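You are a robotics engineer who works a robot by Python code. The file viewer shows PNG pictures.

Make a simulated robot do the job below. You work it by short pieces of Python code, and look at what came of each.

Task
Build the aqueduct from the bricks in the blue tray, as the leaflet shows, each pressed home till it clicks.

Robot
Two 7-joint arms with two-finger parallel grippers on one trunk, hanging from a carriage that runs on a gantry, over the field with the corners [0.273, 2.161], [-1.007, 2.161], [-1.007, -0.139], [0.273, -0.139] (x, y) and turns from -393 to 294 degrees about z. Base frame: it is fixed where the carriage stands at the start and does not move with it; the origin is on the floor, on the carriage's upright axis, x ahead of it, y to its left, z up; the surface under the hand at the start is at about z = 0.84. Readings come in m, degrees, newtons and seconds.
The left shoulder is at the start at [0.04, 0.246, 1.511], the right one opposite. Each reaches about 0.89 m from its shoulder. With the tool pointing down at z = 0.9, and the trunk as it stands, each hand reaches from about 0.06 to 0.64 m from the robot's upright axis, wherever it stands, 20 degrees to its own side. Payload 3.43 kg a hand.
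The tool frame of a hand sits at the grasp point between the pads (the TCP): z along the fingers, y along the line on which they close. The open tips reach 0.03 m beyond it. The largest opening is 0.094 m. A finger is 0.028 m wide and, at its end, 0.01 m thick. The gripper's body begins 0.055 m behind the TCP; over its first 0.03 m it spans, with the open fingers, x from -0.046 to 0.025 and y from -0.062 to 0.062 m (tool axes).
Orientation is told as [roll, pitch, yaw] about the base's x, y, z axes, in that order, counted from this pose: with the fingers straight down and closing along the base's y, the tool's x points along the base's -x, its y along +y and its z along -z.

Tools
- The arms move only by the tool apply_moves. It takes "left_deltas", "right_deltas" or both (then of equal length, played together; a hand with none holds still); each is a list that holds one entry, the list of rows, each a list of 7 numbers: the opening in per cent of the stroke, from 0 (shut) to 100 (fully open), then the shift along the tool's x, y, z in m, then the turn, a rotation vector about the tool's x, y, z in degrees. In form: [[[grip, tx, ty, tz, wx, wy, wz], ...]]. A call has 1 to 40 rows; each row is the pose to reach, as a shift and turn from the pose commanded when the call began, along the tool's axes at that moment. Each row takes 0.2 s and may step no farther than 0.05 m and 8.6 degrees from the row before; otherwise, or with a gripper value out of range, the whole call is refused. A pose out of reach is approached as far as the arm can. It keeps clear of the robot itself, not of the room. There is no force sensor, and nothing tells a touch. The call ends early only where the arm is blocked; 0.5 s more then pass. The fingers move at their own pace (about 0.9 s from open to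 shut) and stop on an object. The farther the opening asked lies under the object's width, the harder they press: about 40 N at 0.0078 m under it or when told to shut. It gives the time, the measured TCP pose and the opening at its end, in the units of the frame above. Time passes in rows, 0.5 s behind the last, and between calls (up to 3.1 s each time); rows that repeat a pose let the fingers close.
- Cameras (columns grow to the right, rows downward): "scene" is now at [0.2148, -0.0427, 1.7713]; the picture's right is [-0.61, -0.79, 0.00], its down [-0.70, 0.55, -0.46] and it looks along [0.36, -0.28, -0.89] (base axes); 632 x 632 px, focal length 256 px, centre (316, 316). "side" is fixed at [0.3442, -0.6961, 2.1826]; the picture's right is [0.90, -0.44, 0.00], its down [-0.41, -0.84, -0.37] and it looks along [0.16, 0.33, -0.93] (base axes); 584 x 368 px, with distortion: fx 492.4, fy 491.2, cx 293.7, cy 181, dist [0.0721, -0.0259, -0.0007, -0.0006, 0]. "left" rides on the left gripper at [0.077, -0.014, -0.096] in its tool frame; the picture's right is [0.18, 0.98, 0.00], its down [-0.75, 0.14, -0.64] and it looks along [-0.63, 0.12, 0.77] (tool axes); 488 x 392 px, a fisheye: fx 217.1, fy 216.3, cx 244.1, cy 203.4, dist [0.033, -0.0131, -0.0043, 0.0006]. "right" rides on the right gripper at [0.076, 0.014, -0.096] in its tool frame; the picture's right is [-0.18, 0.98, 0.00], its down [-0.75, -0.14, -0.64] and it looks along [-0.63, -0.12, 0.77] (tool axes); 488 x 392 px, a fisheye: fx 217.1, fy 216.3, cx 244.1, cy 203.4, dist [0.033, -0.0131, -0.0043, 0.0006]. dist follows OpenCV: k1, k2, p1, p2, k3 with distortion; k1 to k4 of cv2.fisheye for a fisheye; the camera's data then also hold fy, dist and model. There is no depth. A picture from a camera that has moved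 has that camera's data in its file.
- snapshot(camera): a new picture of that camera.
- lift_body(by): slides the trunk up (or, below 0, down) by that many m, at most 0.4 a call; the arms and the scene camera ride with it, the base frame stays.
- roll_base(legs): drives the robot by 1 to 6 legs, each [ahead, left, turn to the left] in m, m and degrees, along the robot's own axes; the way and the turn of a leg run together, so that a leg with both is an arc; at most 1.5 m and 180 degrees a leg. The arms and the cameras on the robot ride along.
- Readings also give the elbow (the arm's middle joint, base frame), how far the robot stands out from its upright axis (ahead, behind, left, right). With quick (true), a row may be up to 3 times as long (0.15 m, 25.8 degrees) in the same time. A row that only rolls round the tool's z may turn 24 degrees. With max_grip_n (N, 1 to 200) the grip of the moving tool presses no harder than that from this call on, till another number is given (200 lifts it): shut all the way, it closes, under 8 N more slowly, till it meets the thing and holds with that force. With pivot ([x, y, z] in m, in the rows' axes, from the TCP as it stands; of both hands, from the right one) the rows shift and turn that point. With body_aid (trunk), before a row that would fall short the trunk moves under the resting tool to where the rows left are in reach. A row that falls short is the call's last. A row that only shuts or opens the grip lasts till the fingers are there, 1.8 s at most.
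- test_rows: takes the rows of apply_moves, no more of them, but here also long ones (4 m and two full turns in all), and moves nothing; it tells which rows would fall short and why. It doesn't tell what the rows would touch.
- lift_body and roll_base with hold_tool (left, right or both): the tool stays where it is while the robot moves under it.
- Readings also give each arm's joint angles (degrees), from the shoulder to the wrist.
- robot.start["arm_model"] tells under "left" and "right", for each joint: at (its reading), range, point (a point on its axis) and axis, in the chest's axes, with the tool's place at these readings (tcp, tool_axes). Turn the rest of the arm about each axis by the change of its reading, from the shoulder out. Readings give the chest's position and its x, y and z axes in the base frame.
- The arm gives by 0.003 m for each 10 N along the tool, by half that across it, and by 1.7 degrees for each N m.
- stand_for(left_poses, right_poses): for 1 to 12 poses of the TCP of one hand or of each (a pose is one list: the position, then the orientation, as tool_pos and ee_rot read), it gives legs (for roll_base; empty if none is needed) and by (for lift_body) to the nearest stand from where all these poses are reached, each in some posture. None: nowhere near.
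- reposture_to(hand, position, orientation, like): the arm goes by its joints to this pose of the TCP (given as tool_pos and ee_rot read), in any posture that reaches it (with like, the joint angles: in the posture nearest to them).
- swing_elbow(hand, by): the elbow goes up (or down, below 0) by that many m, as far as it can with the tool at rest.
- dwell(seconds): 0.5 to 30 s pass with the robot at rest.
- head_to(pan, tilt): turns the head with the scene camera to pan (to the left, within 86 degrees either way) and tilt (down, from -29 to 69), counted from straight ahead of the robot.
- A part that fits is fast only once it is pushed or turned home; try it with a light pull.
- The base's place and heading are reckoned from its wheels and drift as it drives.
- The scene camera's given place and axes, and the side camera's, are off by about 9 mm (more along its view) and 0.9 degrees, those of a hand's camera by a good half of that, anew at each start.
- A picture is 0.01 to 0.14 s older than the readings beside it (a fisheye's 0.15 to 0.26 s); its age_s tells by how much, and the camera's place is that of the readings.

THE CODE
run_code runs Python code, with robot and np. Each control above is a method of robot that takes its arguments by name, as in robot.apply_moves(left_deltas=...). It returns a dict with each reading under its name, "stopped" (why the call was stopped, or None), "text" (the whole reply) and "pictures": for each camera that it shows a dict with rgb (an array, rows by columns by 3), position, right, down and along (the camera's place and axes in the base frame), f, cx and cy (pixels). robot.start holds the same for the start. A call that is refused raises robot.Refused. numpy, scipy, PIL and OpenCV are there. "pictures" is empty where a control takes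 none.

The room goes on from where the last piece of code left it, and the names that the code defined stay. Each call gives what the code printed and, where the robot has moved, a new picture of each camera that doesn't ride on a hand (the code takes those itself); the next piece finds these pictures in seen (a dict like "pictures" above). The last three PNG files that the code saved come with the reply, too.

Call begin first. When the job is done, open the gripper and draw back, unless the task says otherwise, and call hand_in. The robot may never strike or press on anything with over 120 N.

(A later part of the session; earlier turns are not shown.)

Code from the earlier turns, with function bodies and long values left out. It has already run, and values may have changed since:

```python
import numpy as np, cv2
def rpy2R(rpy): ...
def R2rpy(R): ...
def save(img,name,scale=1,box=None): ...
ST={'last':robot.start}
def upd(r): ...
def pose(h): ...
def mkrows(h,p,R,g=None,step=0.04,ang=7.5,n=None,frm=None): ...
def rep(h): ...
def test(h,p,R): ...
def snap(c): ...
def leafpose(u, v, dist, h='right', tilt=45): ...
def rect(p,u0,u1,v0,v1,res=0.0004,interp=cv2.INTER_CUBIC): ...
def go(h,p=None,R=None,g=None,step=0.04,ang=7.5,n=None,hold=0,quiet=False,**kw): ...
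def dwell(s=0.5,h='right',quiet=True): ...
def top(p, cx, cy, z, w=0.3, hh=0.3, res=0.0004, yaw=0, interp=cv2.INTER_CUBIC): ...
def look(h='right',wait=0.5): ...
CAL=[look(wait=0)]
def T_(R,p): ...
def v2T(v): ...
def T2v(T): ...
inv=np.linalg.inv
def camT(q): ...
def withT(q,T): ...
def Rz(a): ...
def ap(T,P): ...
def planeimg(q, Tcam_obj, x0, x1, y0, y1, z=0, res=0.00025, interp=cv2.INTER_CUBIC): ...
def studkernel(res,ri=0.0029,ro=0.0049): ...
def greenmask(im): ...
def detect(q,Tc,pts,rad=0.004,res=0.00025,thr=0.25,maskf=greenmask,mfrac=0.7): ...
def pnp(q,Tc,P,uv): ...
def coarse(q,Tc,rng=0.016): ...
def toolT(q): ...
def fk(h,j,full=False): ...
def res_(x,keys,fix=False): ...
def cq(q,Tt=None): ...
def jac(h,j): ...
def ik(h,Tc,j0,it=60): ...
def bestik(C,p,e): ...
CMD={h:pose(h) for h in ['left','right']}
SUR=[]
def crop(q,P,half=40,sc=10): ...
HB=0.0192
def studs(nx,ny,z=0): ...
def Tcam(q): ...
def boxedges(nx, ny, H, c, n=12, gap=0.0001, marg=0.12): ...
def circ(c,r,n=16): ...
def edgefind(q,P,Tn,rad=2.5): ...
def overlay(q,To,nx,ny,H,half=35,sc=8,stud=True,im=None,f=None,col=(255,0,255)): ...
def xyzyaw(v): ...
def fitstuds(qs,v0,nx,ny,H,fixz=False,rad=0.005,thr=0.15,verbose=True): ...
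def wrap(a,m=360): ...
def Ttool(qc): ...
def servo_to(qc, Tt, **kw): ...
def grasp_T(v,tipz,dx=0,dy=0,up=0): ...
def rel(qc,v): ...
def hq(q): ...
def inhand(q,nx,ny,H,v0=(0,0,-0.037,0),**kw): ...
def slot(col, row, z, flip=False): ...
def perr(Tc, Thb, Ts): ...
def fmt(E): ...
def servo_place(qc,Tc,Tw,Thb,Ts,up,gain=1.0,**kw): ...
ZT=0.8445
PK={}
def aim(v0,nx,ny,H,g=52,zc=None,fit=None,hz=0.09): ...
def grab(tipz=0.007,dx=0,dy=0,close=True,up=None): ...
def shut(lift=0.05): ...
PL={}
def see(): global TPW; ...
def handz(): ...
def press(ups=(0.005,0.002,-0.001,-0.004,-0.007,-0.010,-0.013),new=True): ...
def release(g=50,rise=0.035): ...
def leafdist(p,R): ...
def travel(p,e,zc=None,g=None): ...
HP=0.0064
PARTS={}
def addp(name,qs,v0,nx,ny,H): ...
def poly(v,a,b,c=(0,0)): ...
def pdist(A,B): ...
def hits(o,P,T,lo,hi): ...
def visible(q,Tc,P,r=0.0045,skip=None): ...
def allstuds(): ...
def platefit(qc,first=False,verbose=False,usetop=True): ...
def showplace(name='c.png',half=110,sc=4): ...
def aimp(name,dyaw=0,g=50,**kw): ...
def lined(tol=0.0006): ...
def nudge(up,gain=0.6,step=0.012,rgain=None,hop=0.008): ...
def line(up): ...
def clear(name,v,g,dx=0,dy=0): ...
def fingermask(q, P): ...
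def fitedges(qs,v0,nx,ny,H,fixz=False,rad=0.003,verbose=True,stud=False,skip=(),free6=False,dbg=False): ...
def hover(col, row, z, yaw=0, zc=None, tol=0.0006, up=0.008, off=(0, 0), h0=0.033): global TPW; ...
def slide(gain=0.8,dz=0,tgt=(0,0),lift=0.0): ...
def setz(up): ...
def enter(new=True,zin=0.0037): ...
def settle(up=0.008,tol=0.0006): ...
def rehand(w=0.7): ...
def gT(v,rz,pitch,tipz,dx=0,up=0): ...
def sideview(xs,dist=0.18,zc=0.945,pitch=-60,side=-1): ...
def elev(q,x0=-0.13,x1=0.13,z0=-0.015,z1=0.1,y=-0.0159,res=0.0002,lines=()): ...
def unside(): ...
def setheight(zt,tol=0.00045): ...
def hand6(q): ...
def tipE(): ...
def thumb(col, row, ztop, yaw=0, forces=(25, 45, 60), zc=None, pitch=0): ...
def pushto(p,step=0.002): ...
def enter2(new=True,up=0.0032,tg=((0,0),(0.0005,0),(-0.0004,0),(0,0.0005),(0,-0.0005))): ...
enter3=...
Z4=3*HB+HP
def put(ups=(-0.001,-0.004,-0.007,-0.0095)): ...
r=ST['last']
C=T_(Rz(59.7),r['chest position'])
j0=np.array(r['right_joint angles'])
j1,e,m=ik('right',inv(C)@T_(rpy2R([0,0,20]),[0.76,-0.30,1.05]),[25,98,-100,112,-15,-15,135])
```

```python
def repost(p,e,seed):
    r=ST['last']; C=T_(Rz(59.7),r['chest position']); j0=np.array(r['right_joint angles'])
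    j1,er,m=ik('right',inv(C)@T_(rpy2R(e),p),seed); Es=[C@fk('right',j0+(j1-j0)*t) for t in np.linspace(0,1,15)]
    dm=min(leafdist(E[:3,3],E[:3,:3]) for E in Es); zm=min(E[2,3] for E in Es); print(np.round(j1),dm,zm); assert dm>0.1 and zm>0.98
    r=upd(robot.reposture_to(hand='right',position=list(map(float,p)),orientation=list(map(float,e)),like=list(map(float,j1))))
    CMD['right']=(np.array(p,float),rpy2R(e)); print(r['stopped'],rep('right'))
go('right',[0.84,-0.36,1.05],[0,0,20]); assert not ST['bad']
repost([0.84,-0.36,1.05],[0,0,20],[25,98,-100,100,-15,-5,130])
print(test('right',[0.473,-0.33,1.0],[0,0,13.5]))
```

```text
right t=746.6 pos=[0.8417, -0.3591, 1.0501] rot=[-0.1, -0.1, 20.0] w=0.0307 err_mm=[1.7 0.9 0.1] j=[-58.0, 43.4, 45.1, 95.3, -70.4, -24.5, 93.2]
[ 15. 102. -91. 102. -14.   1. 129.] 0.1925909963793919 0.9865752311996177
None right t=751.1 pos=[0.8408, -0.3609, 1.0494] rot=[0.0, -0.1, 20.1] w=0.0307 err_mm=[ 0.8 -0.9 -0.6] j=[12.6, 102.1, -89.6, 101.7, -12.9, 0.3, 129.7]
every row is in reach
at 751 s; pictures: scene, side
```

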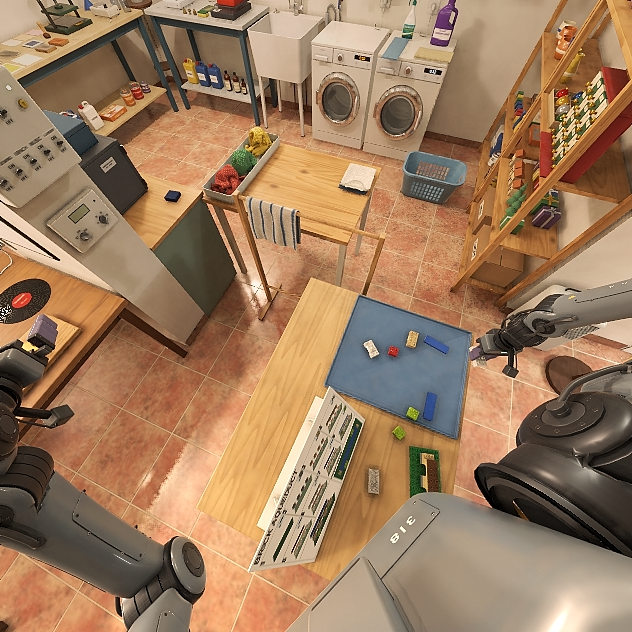

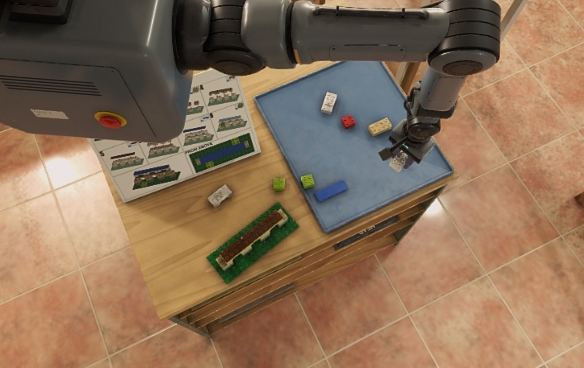

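```python
hover(11.5,2.5,Z4,yaw=0,zc=1.0,h0=0.025); hand6(PL['q']); rehand(0.5)
assert np.abs(PL['E'][:2,3]).max()<0.0018
print(put())
```

```text
leaflet clearance 0.201 0.187
right t=754.1 pos=[0.472, -0.329, 0.9698] rot=[0.0, 0.0, 13.4] w=0.0307 err_mm=[-0.4  0.8 -1. ] j=[-4.7, 65.4, -108.9, 118.4, 34.8, -49.5, 116.7]
plate n 35 of 35 top 10 rej 0 rms 0.12 [ 0.4105 -0.3444  0.8515] [-0.17  0.15 13.63]
xyz_mm=[-1.41 -0.05 24.43] rpy=[ 0.18 -0.12 -0.21]
xyz_mm=[-0.82 -0.33 10.33] rpy=[ 0.15 -0.09 -0.2 ]
xyz_mm=[ 0.07 -0.37  8.4 ] rpy=[ 0.14 -0.1  -0.2 ] 33
final xyz_mm=[ 0.07 -0.37  8.4 ] rpy=[ 0.14 -0.1  -0.2 ]
hand6 xyz_mm=[ -0.23  -0.07 -35.19] rpy=[ 0.49 -0.08  0.02] 6 0.12
in hand [ -0.44  -0.12 -34.86  -0.02] -> [ -0.32  -0.22 -35.07  -0.07]
xyz_mm=[ 0.19 -0.48  8.19] rpy=[ 0.14 -0.1  -0.24]
cmd   3.0 F~   3N xyz_mm=[-0.18 -0.03  3.76] rpy=[ 0.16 -0.06 -0.01]
cmd   3.0 F~   2N xyz_mm=[-0.18 -0.05  3.69] rpy=[ 0.12 -0.08 -0.01]
cmd  -1.0 F~  12N xyz_mm=[-0.19 -0.05  2.5 ] rpy=[ 0.17 -0.06 -0.01] hand [ -0.2   -0.28 -35.23  -0.05]
cmd  -4.0 F~  15N xyz_mm=[-0.2  -0.04  0.48] rpy=[ 0.03 -0.18 -0.01] hand [ -0.16  -0.32 -35.31  -0.09]
cmd  -7.0 F~  25N xyz_mm=[-0.21  0.    0.37] rpy=[-0.24 -0.17  0.01] hand [ -0.18  -0.27 -35.23  -0.07]
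cmd  -9.5 F~  32N xyz_mm=[-0.19  0.05  0.22] rpy=[-0.02 -0.16  0.03] hand [ -0.18  -0.24 -35.21  -0.01]
plate n 42 of 49 top 11 rej 0 rms 0.14 [ 0.4122 -0.3451  0.8518] [-0.03  0.07 13.26]
fit [-0.0004  0.0002  0.0007  0.133 ] n [8] rms 0.09
fit [-0.      0.0001  0.      0.1443] n [8] rms 0.12
True
at 770 s; pictures: scene, side, c.png, d.png
```

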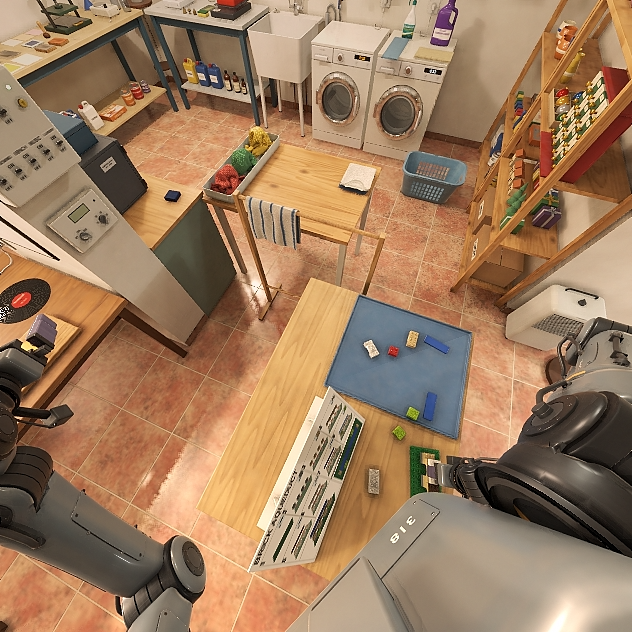

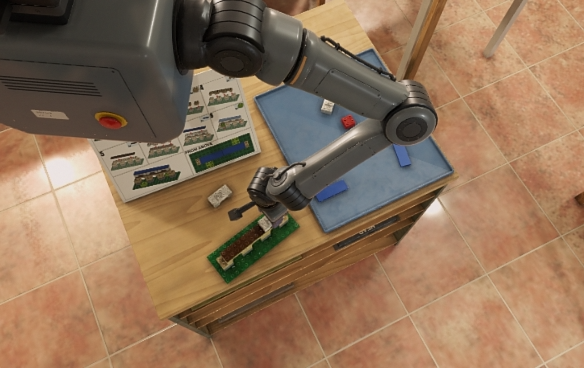

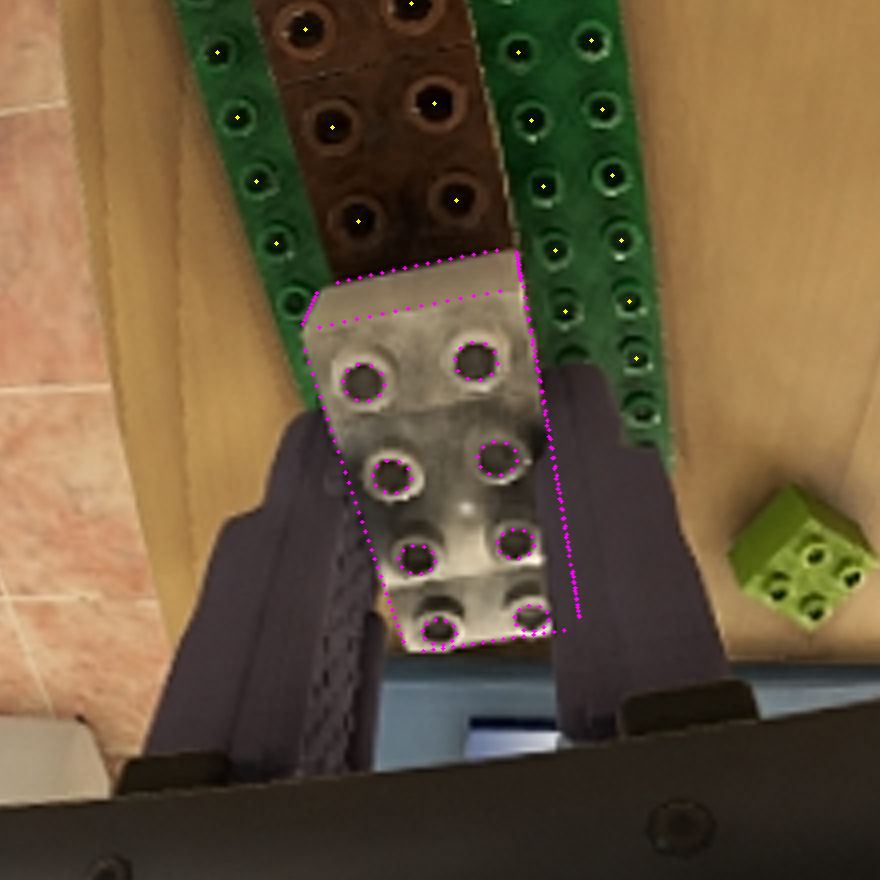

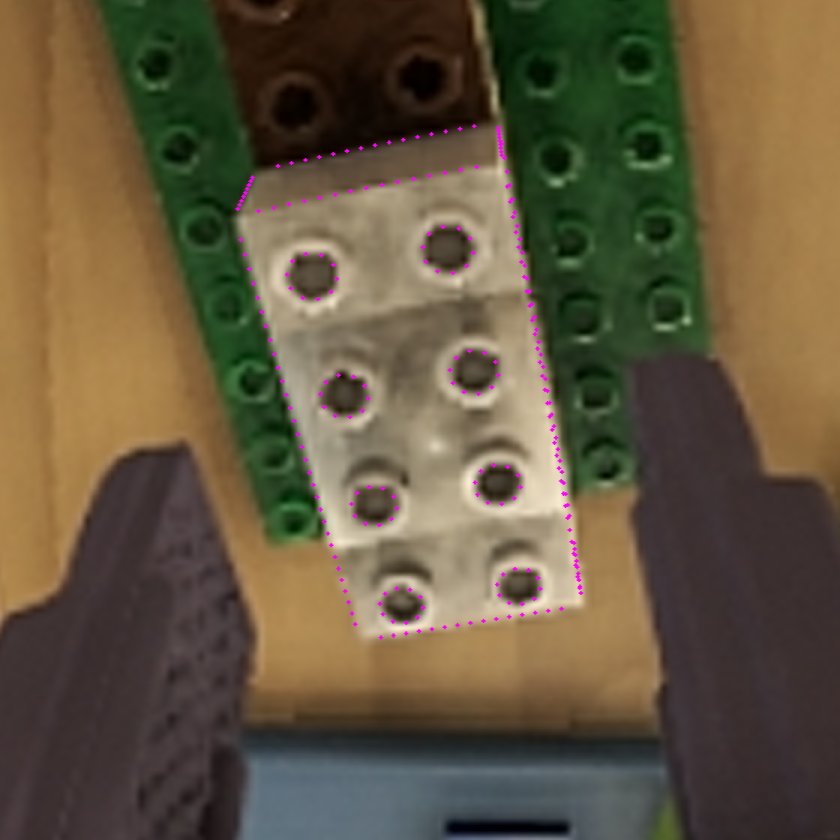

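```python
aimp('white2',0,50,zc=1.0)
grab(tipz=0.005); del PARTS['white2']
hover(7.5,2.5,Z4,yaw=0,zc=1.005,off=(-1,0)); rehand(0.5)
assert np.abs(PL['E'][:2,3]).max()<0.0018
ok=put(); print(ok)
q=cq(CAL[0])
qs=cq(SUR[3])
```

```text
leaflet clearance 0.1 0.159
right t=774.1 pos=[0.8034, -0.0481, 0.9329] rot=[0.1, -0.2, 45.7] w=0.0468 err_mm=[ 0.2 -0.5 -1.6] j=[36.9, 60.1, -83.1, 81.5, -45.2, -17.6, 116.3]
fit [ 0.8034 -0.0485  0.8445 45.9337] n [8] rms 0.09
fit [ 0.8035 -0.0484  0.8442 45.9415] n [8] rms 0.09
clear {}
fit [ 0.8042 -0.0481  0.8456 45.9743] n [8] rms 0.12
hover (array([-0.7,  0.1, 57.9]), array([-0.27,  0.11,  0.21]))
fit [ 0.8039 -0.048   0.8442 45.8231] n [8] rms 0.13
down (array([ 0.2, -0.9, 35.8]), array([ 0.16, -0.01,  0.32]))
width 0.0307
fit [ 0.0001 -0.0001 -0.0362 -0.2561] n [8] rms 0.15
fit [-0.0002 -0.     -0.0358 -0.2565] n [8] rms 0.17
pre xyz_mm=[ -0.24   0.77 -35.8 ] rpy=[-0.16  0.01 -0.32] w 0.0307
leaflet clearance 0.09 0.208
right t=785.6 pos=[0.408, -0.3479, 0.9782] rot=[0.0, -0.2, 14.0] w=0.0307 err_mm=[ 0.2 -2.9 -1.5] j=[-10.8, 55.2, -113.5, 115.6, 54.3, -52.4, 103.1]
plate n 36 of 36 top 10 rej 0 rms 0.11 [ 0.4118 -0.3453  0.8511] [-0.02  0.12 13.38]
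xyz_mm=[-2.24 -1.97 32.09] rpy=[ 0.07 -0.24  0.46]
xyz_mm=[ 0.28  1.41 29.95] rpy=[ 0.06  0.28 -0.01]
xyz_mm=[1.09 0.51 9.67] rpy=[ 0.09 -0.21 -0.02]
xyz_mm=[-1.19 -0.28  8.43] rpy=[ 0.08 -0.15 -0.07] 31
xyz_mm=[-0.33  0.41  7.77] rpy=[ 0.11 -0.15 -0.06] 33
final xyz_mm=[-0.93  0.41  7.77] rpy=[ 0.11 -0.15 -0.06]
in hand [ -0.21  -0.12 -35.8   -0.13] -> [ -0.07  -0.18 -36.13  -0.14]
xyz_mm=[-0.79  0.35  7.44] rpy=[ 0.11 -0.15 -0.07]
cmd   3.0 F~   5N xyz_mm=[-0.88  0.74  4.48] rpy=[ 0.02 -0.14 -0.05]
cmd   3.0 F~   5N xyz_mm=[-0.88  0.75  4.49] rpy=[ 0.02 -0.14 -0.05]
cmd   3.0 F~   2N xyz_mm=[-0.02  0.07  3.68] rpy=[ 0.08 -0.22  0.11]
cmd  -1.0 F~   8N xyz_mm=[-0.    0.05  1.27] rpy=[ 0.25 -0.17  0.1 ] hand [  0.04  -0.22 -36.42  -0.14]
cmd  -4.0 F~  15N xyz_mm=[-0.02  0.04  0.36] rpy=[ 0.15 -0.17  0.1 ] hand [  0.04  -0.2  -36.42  -0.14]
cmd  -7.0 F~  24N xyz_mm=[-0.01  0.03  0.31] rpy=[ 0.16 -0.19  0.1 ] hand [  0.06  -0.21 -36.47  -0.13]
cmd  -9.5 F~  33N xyz_mm=[-0.03  0.04  0.32] rpy=[ 0.14 -0.18  0.1 ] hand [  0.04  -0.2  -36.42  -0.15]
plate n 50 of 59 top 15 rej 0 rms 0.17 [ 0.4123 -0.3465  0.8515] [-0.2   0.01 13.14]
fit [-0.0001 -0.0001  0.0003  0.0637] n [8] rms 0.09
fit [ 0.     -0.0001  0.      0.0748] n [8] rms 0.1
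True
at 806 s; pictures: scene, side, b.png, c.png, d.png
```

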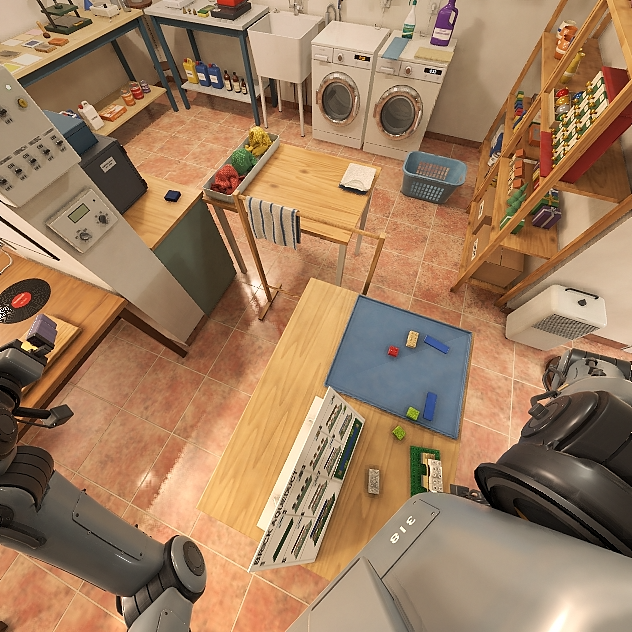

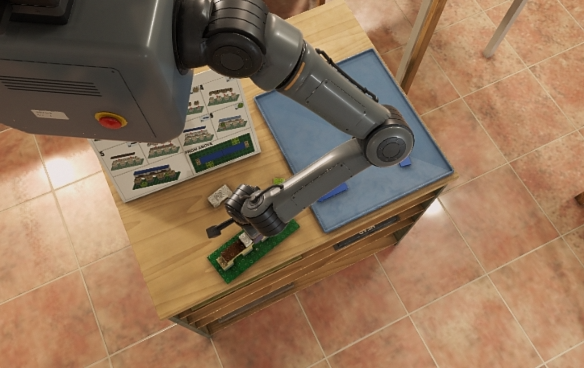

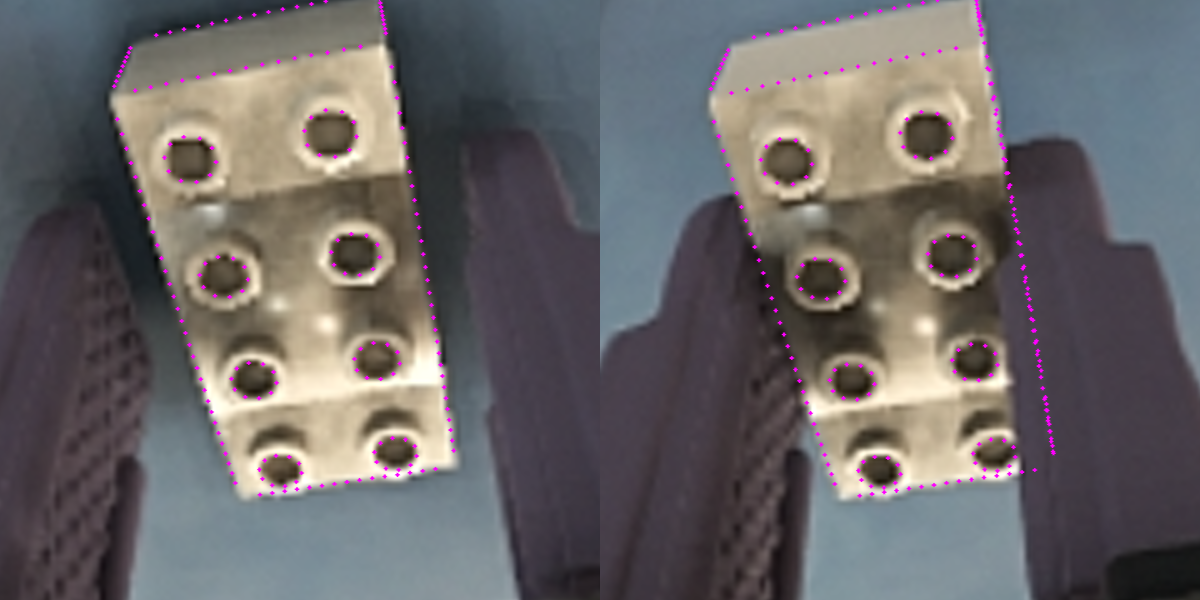

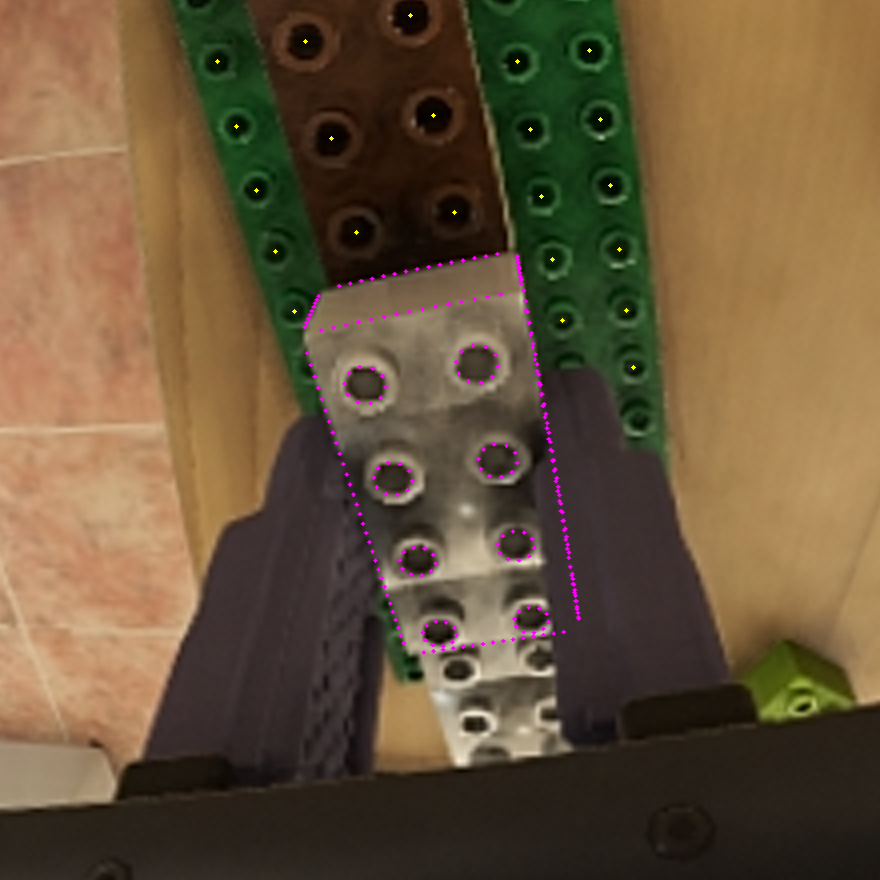

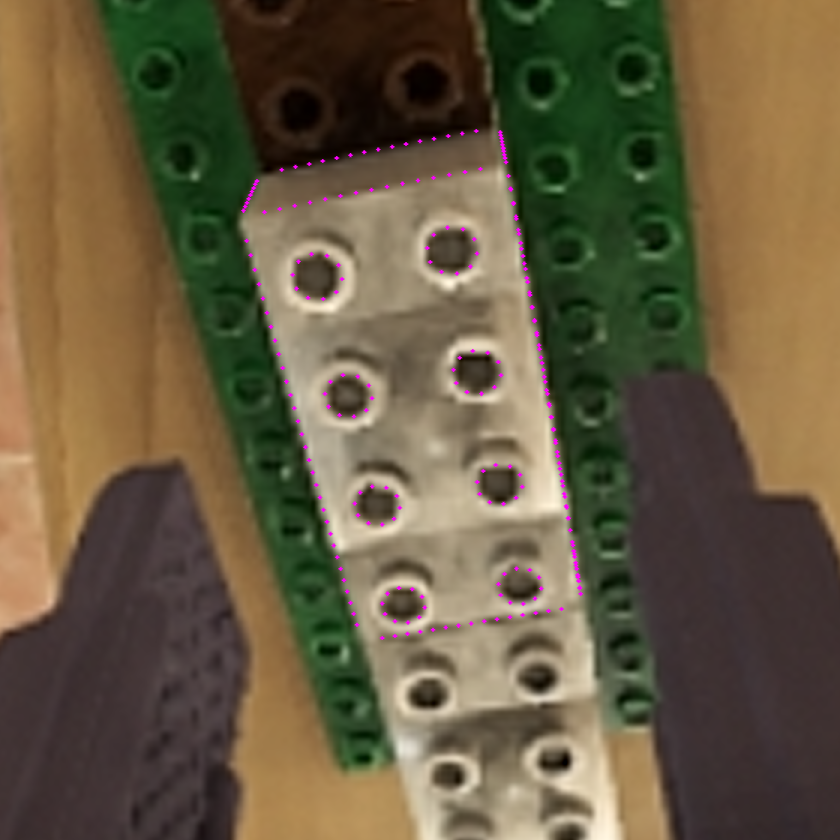

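```python
travel([0.45,-0.23,1.0],[0,0,13],zc=1.0,g=100)
q=cq(look()); save(top(q,0.45,-0.2,0.864,0.3,0.18,0.0003),'a.png'); QT=q
```

```text
leaflet clearance 0.116 0.116
right t=807.7 pos=[0.4508, -0.2299, 0.9988] rot=[0.1, -0.2, 12.9] w=0.0934 err_mm=[ 0.8  0.1 -1.2] j=[0.0, 61.4, -99.7, 127.3, 20.9, -64.8, 122.3]
at 808 s; pictures: scene, side, a.png
```

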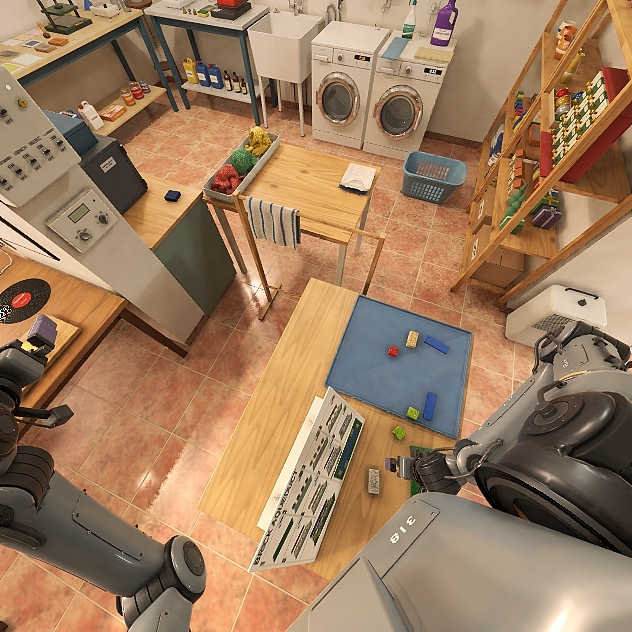

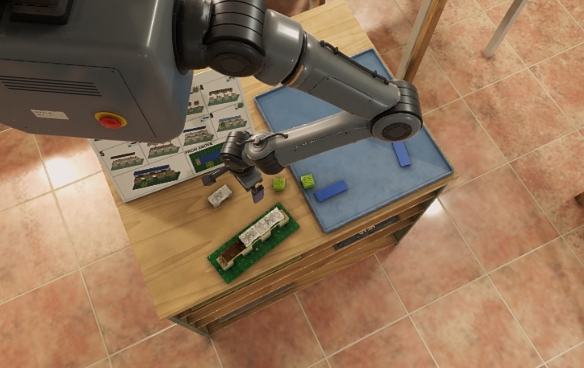

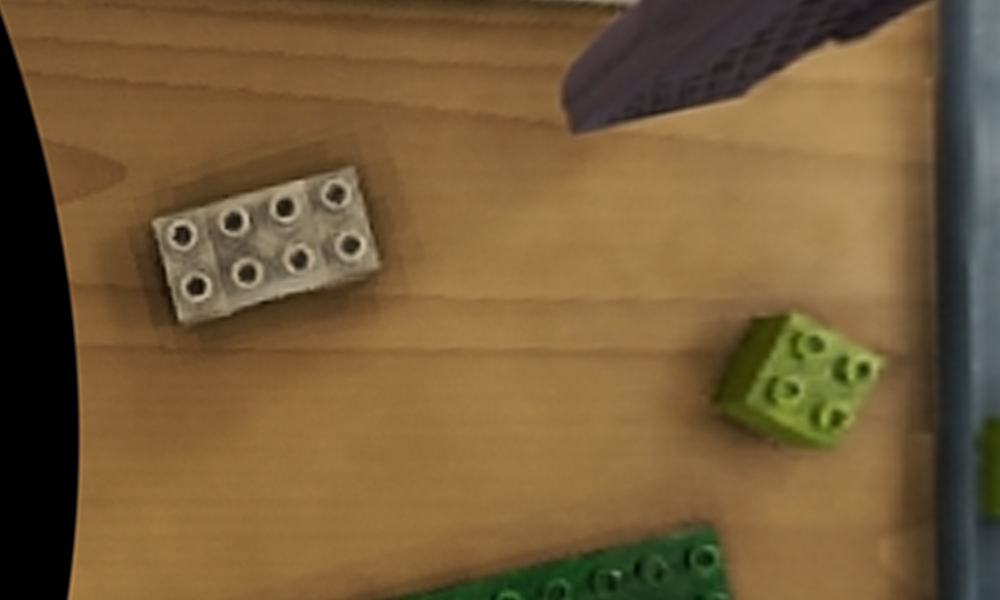

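```python
addp('white3',[QT],[0.380,-0.182,0.8405,15.3],4,2,HB); addp('lime2',[QT],[0.546,-0.224,0.8405,62],2,2,HB)
v=PARTS['white3'][0]
for z in (0.876,0.93,1.0): print(z,leafdist(np.array([v[0],v[1],z]),rpy2R([0,0,v[3]])),test('right',[v[0],v[1],z],[0,0,v[3]]))
```

```text
white3 fit [ 0.3798 -0.182   0.8404 15.0268] n [8] rms 0.09
lime2 fit [ 0.5465 -0.2243  0.8422 60.3979] n [4] rms 0.13
0.876 0.024339707675933703 every row is in reach
0.93 0.043655358485233775 every row is in reach
1.0 0.07790565038805218 every row is in reach
at 808 s; pictures: scene, side
```

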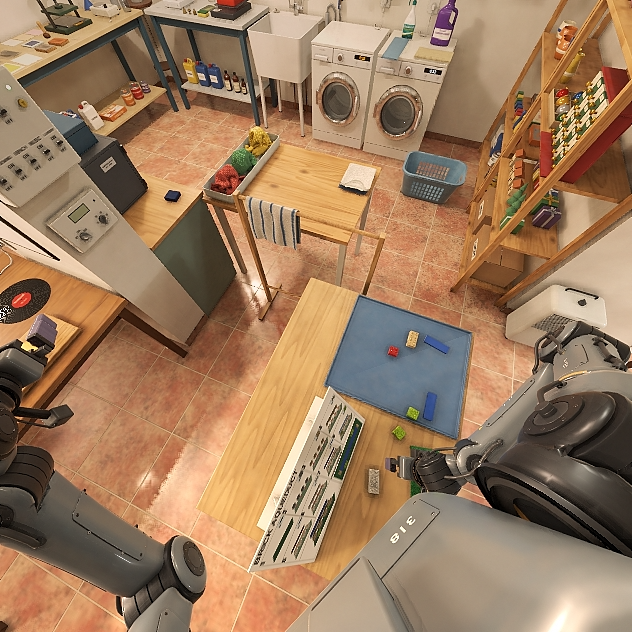

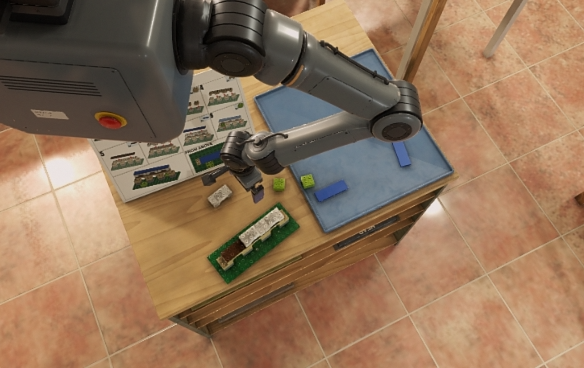

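```python
go('right',g=48,hold=2,quiet=True)
aimp('white3',0,48,zc=1.0)
grab(tipz=0.005); del PARTS['white3']
travel([0.40,-0.29,1.005],[0,0,15],zc=1.005)
hover(3.5,2.5,Z4,yaw=180,zc=1.005,off=(1,0)); rehand(0.4)
```

```text
leaflet clearance 0.078 0.044
right t=811.9 pos=[0.3806, -0.1841, 0.9324] rot=[-0.1, 0.1, 14.7] w=0.0448 err_mm=[ 0.8 -2.1  1.4] j=[-6.9, 42.7, -89.3, 111.0, 16.8, -67.5, 118.7]
fit [ 0.3803 -0.1818  0.841  14.9393] n [8] rms 0.1
fit [ 0.3801 -0.1819  0.8412 14.9419] n [8] rms 0.09
clear {}
fit [ 0.3806 -0.1825  0.8412 15.0411] n [8] rms 0.08
hover (array([-0.3,  1.3, 59. ]), array([-0.15, -0.06,  0.23]))
fit [ 0.381  -0.1823  0.841  15.1018] n [8] rms 0.12
down (array([ 1.5,  0.9, 34.5]), array([ 0.24,  0.11, -0.19]))
width 0.0307
fit [-0.0016 -0.0001 -0.0344 -0.1622] n [8] rms 0.17
fit [-0.0015 -0.0002 -0.0345 -0.1586] n [8] rms 0.17
pre xyz_mm=[ -1.47  -1.1  -34.53] rpy=[-0.24 -0.11  0.19] w 0.0307
leaflet clearance 0.078 0.173
right t=820.7 pos=[0.3999, -0.2884, 1.0052] rot=[-0.2, -0.1, 14.9] w=0.0307 err_mm=[-0.1  1.6  0.2] j=[14.4, 45.5, -139.1, 123.0, 65.2, -66.7, 106.1]
leaflet clearance 0.173 0.226
right t=826.9 pos=[0.3446, -0.3627, 0.9789] rot=[0.1, -0.2, -166.4] w=0.0307 err_mm=[-0.6 -1.4  0.5] j=[-21.3, 45.5, -109.1, 109.8, 65.2, -52.0, -87.4]
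plate n 27 of 27 top 8 rej 0 rms 0.12 [ 0.4113 -0.3454  0.8515] [-0.15 -0.16 13.21]
xyz_mm=[ 1.05  1.48 33.49] rpy=[-0.08 -0.33  0.21]
xyz_mm=[-1.09 -0.99 29.36] rpy=[-0.15  0.18  0.19]
xyz_mm=[0.01 0.34 9.26] rpy=[-0.1  -0.28 -0.27]
xyz_mm=[ 1.01 -0.01  7.72] rpy=[-0.13 -0.24 -0.37] 25
xyz_mm=[ 0.16 -0.34  8.35] rpy=[-0.14  0.19  0.2 ] 25
final xyz_mm=[ 0.76 -0.34  8.35] rpy=[-0.14  0.19  0.2 ]
in hand [ -1.51  -0.18 -34.53  -0.08] -> [ -1.75  -0.2  -34.36  -0.07]
xyz_mm=[ 0.51 -0.36  8.52] rpy=[-0.14  0.19  0.22]
at 835 s; pictures: scene, side, a.png, b.png, c.png
```

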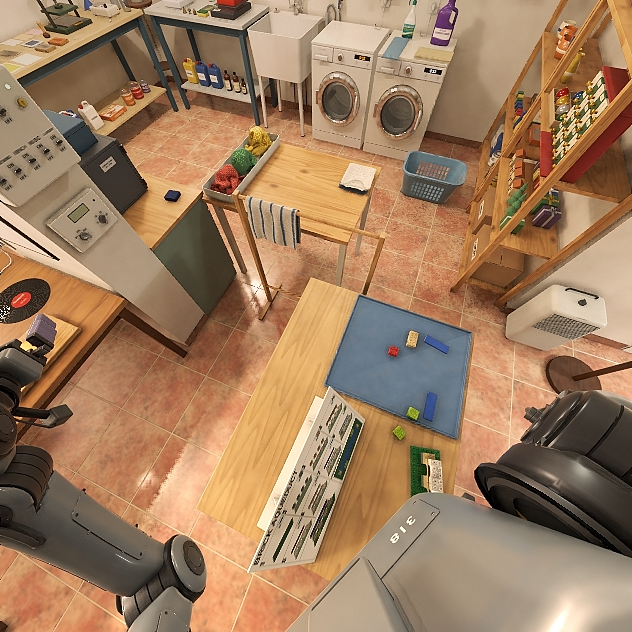

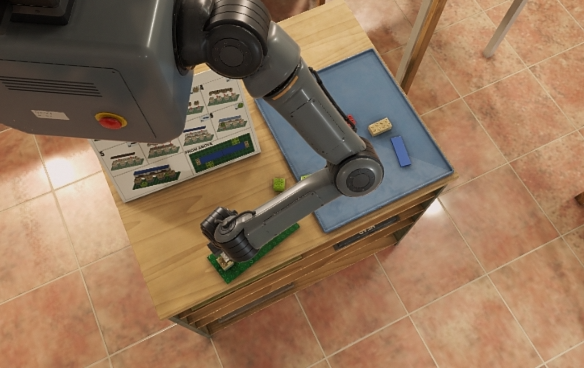

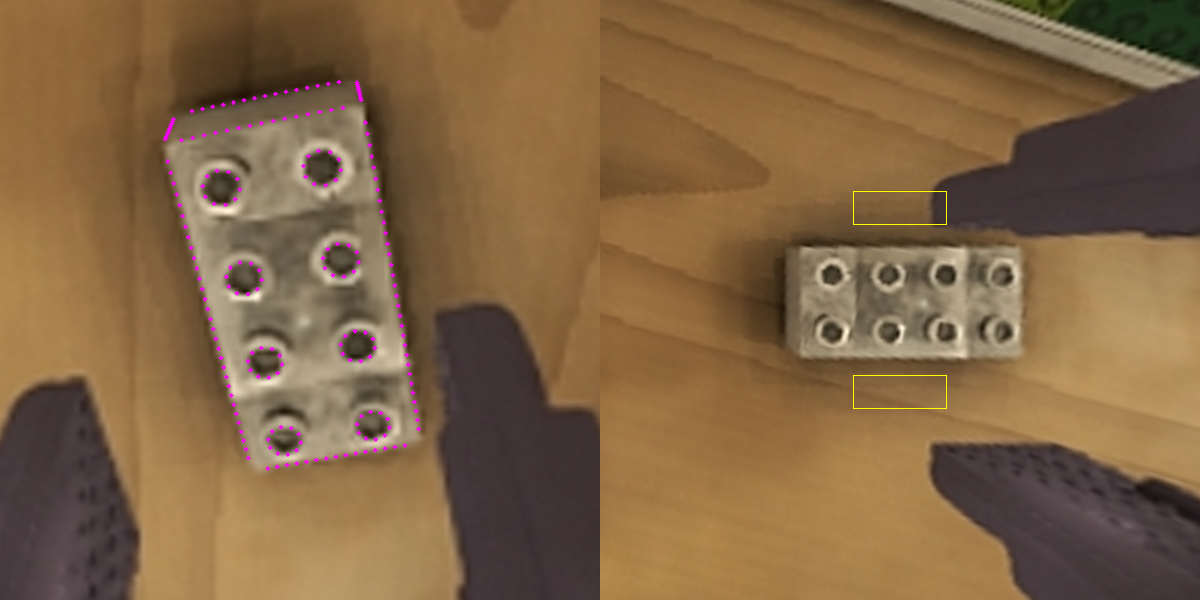

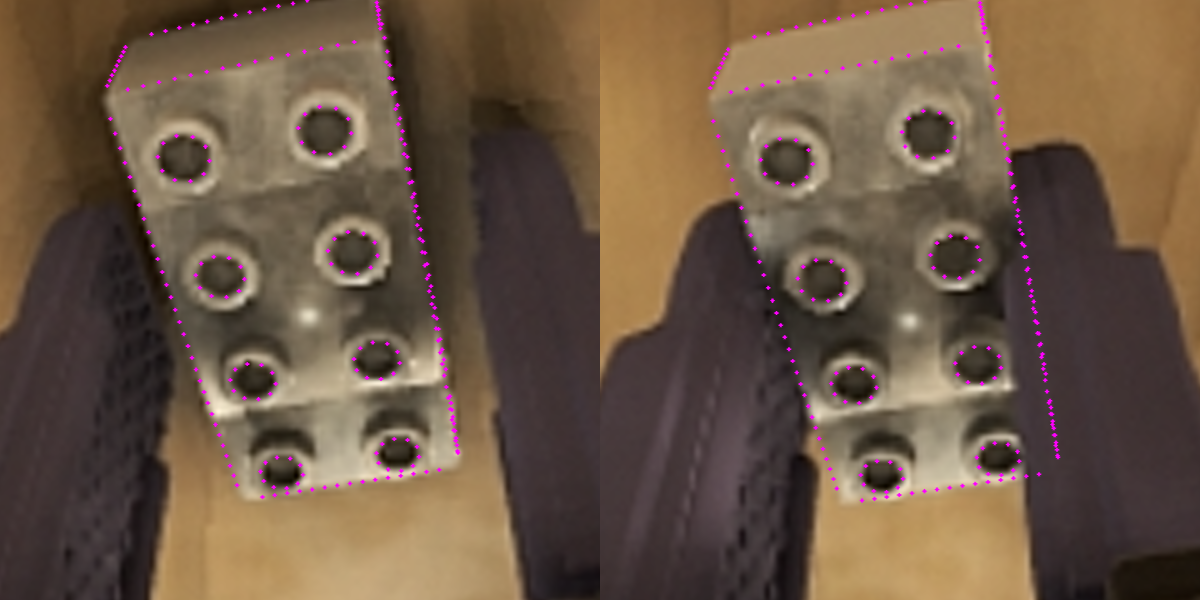

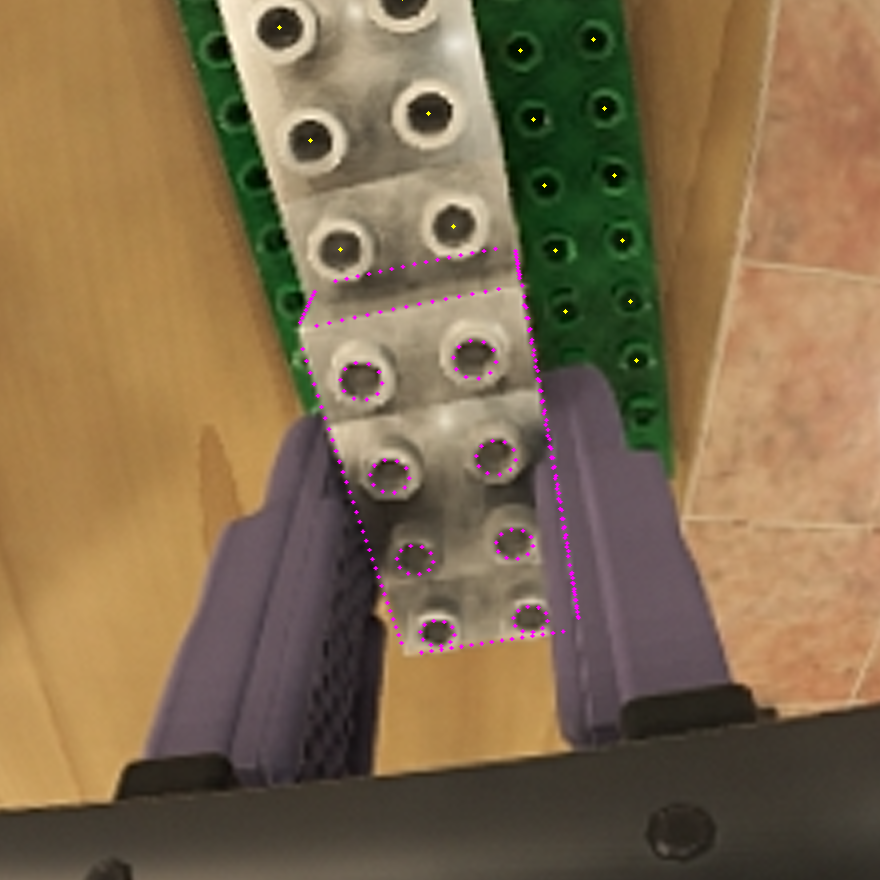

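```python
ok=put(); print(ok)
if ok:
    travel([0.92,-0.288,0.94],[0,0,79],zc=1.005,g=60)
    q=cq(look()); QB=q
    save(top(q,0.921,-0.288,ZT+HP,0.16,0.1,0.0002,yaw=79),'a.png')
```

```text
cmd   3.0 F~   3N xyz_mm=[-0.06  0.17  3.94] rpy=[-0.14  0.18  0.17]
cmd   3.0 F~   3N xyz_mm=[-0.06  0.19  3.9 ] rpy=[-0.2   0.19  0.19]
cmd   1.0 F~   8N xyz_mm=[-0.08  0.24  3.33] rpy=[-0.19  0.17  0.23]
cmd  -1.0 F~   9N xyz_mm=[-0.05  0.24  1.69] rpy=[-0.33  0.33  0.2 ] hand [ -2.1   -0.21 -34.11  -0.04]
cmd  -4.0 F~  15N xyz_mm=[-0.05  0.19  0.57] rpy=[-0.01 -0.1   0.18] hand [ -2.02  -0.26 -34.23  -0.12]
cmd  -7.0 F~  25N xyz_mm=[-0.05  0.14  0.53] rpy=[-0.05 -0.07  0.13] hand [ -2.03  -0.27 -34.21  -0.11]
cmd  -9.5 F~  33N xyz_mm=[-0.02  0.15  0.48] rpy=[-0.14 -0.11  0.12] hand [ -2.07  -0.3  -34.18  -0.13]
plate n 38 of 45 top 9 rej 1 rms 0.12 [ 0.4107 -0.3459  0.8511] [-0.2  -0.15 13.17]
fit [-0.0003  0.0002  0.0006  0.1561] n [8] rms 0.07
fit [0.     0.0001 0.     0.145 ] n [8] rms 0.1
True
leaflet clearance 0.205 0.357
right t=852.7 pos=[0.9212, -0.2893, 0.9417] rot=[0.0, -0.2, 79.1] w=0.0569 err_mm=[ 1.2 -1.3  1.7] j=[9.6, 77.1, -69.6, 69.0, -29.4, 5.6, 62.3]
at 853 s; pictures: scene, side, d.png, a.png
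```

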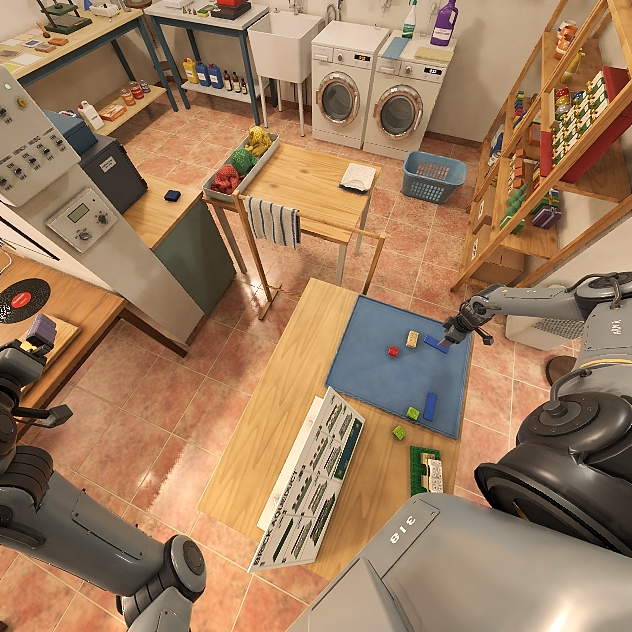

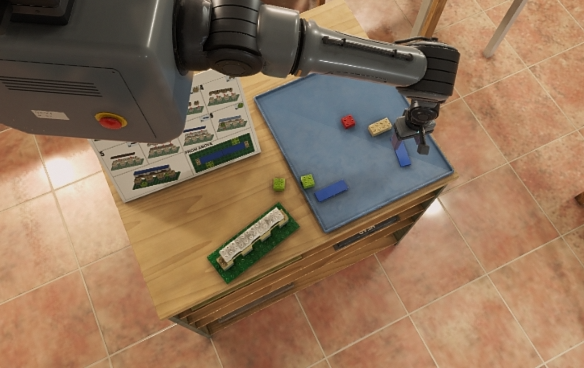

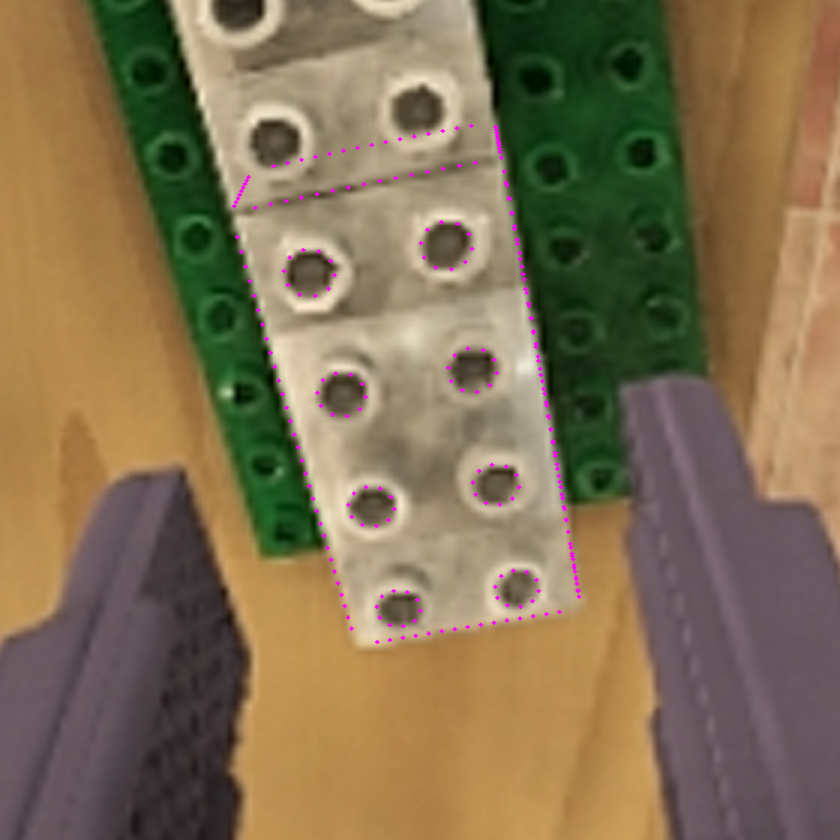

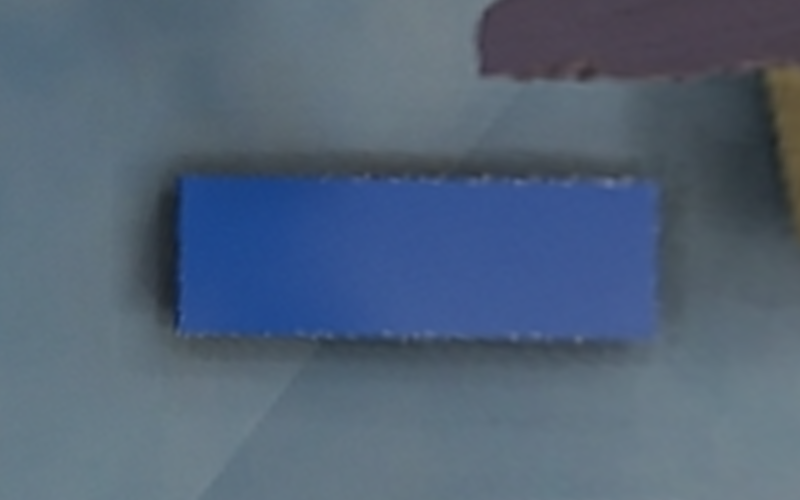

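```python
def fittile(qs,v0,nx,ny,H,fixz=False,rad=0.003,verbose=True,dbg=False):
    return fitedges(qs,v0,nx,ny,H,fixz=fixz,rad=min(rad,0.004),verbose=verbose,skip=('v++','v+-','v-+','v--','b+x','b+y','b-y'),dbg=dbg)
v0=np.r_[ap(xyzyaw([0.921,-0.288,ZT,79]),[0.0036,-0.0016,0]),78.1]
v=fittile([QB],v0,6,2,HP,dbg=True); PARTS['blueB']=(v,6,2,HP)
aimp('blueB',0,50,fit=fittile)
grab(tipz=0.003,close=False)
p0=CMD['right'][0].copy(); v=PK['v']
for dz in (-0.002,-0.004,-0.0055):
    go('right',p0+[0,0,dz],quiet=True); q=cq(look()); v=fittile([q],v,6,2,HP,verbose=False,dbg=True); print(dz,rel(q,v),q['tp'])
save(overlay(q,xyzyaw(v),6,2,HP,90,6,stud=False),'c.png')
go('right',p0+[0,0,-0.0015],quiet=True)
```

```text
efit [ 0.9229 -0.2856  0.8456 78.568 ] n 109 med 0.08
{'t+x': (15, 0.04), 't+y': (47, 0.05), 't-y': (47, -0.05)}
leaflet clearance 0.361 0.358
right t=855.2 pos=[0.9231, -0.286, 0.9351] rot=[0.0, -0.2, 78.5] w=0.0465 err_mm=[ 0.2 -0.4  0.6] j=[9.8, 75.7, -68.9, 67.0, -30.0, 5.7, 61.9]
efit [ 0.9232 -0.2857  0.8445 78.3044] n 109 med 0.15
efit [ 0.9229 -0.2867  0.8461 78.3347] n 109 med 0.08
clear {}
efit [ 0.9218 -0.2862  0.8457 78.4783] n 109 med 0.17
hover (array([-0.1,  0.3, 44.7]), array([-0.1 ,  0.13, -0.  ]))
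efit [ 0.923  -0.2868  0.8459 78.4666] n 109 med 0.16
down (array([ 0.4,  0.1, 32.8]), array([-0.08,  0.17,  0.06]))
{'t+y': (40, 0.01), 't-y': (39, 0.03)}
-0.002 (array([ 2. ,  0.1, 30.4]), array([-0.04,  0.19, -0.04])) [ 0.9214 -0.2855  0.8761]
{'t+y': (31, -0.01), 't-y': (30, -0.05)}
-0.004 (array([16.6, -0.8, 28.4]), array([-0.05,  0.18, -0.04])) [ 0.9233 -0.2849  0.874 ]
{'t+y': (16, 0.01), 't-y': (15, -0.01)}
-0.0055 (array([87.3, -1. , 28.3]), array([-0.03,  0.08,  0.18])) [ 0.9236 -0.2851  0.8738]
at 862 s; pictures: scene, side, a.png, b.png, c.png
```

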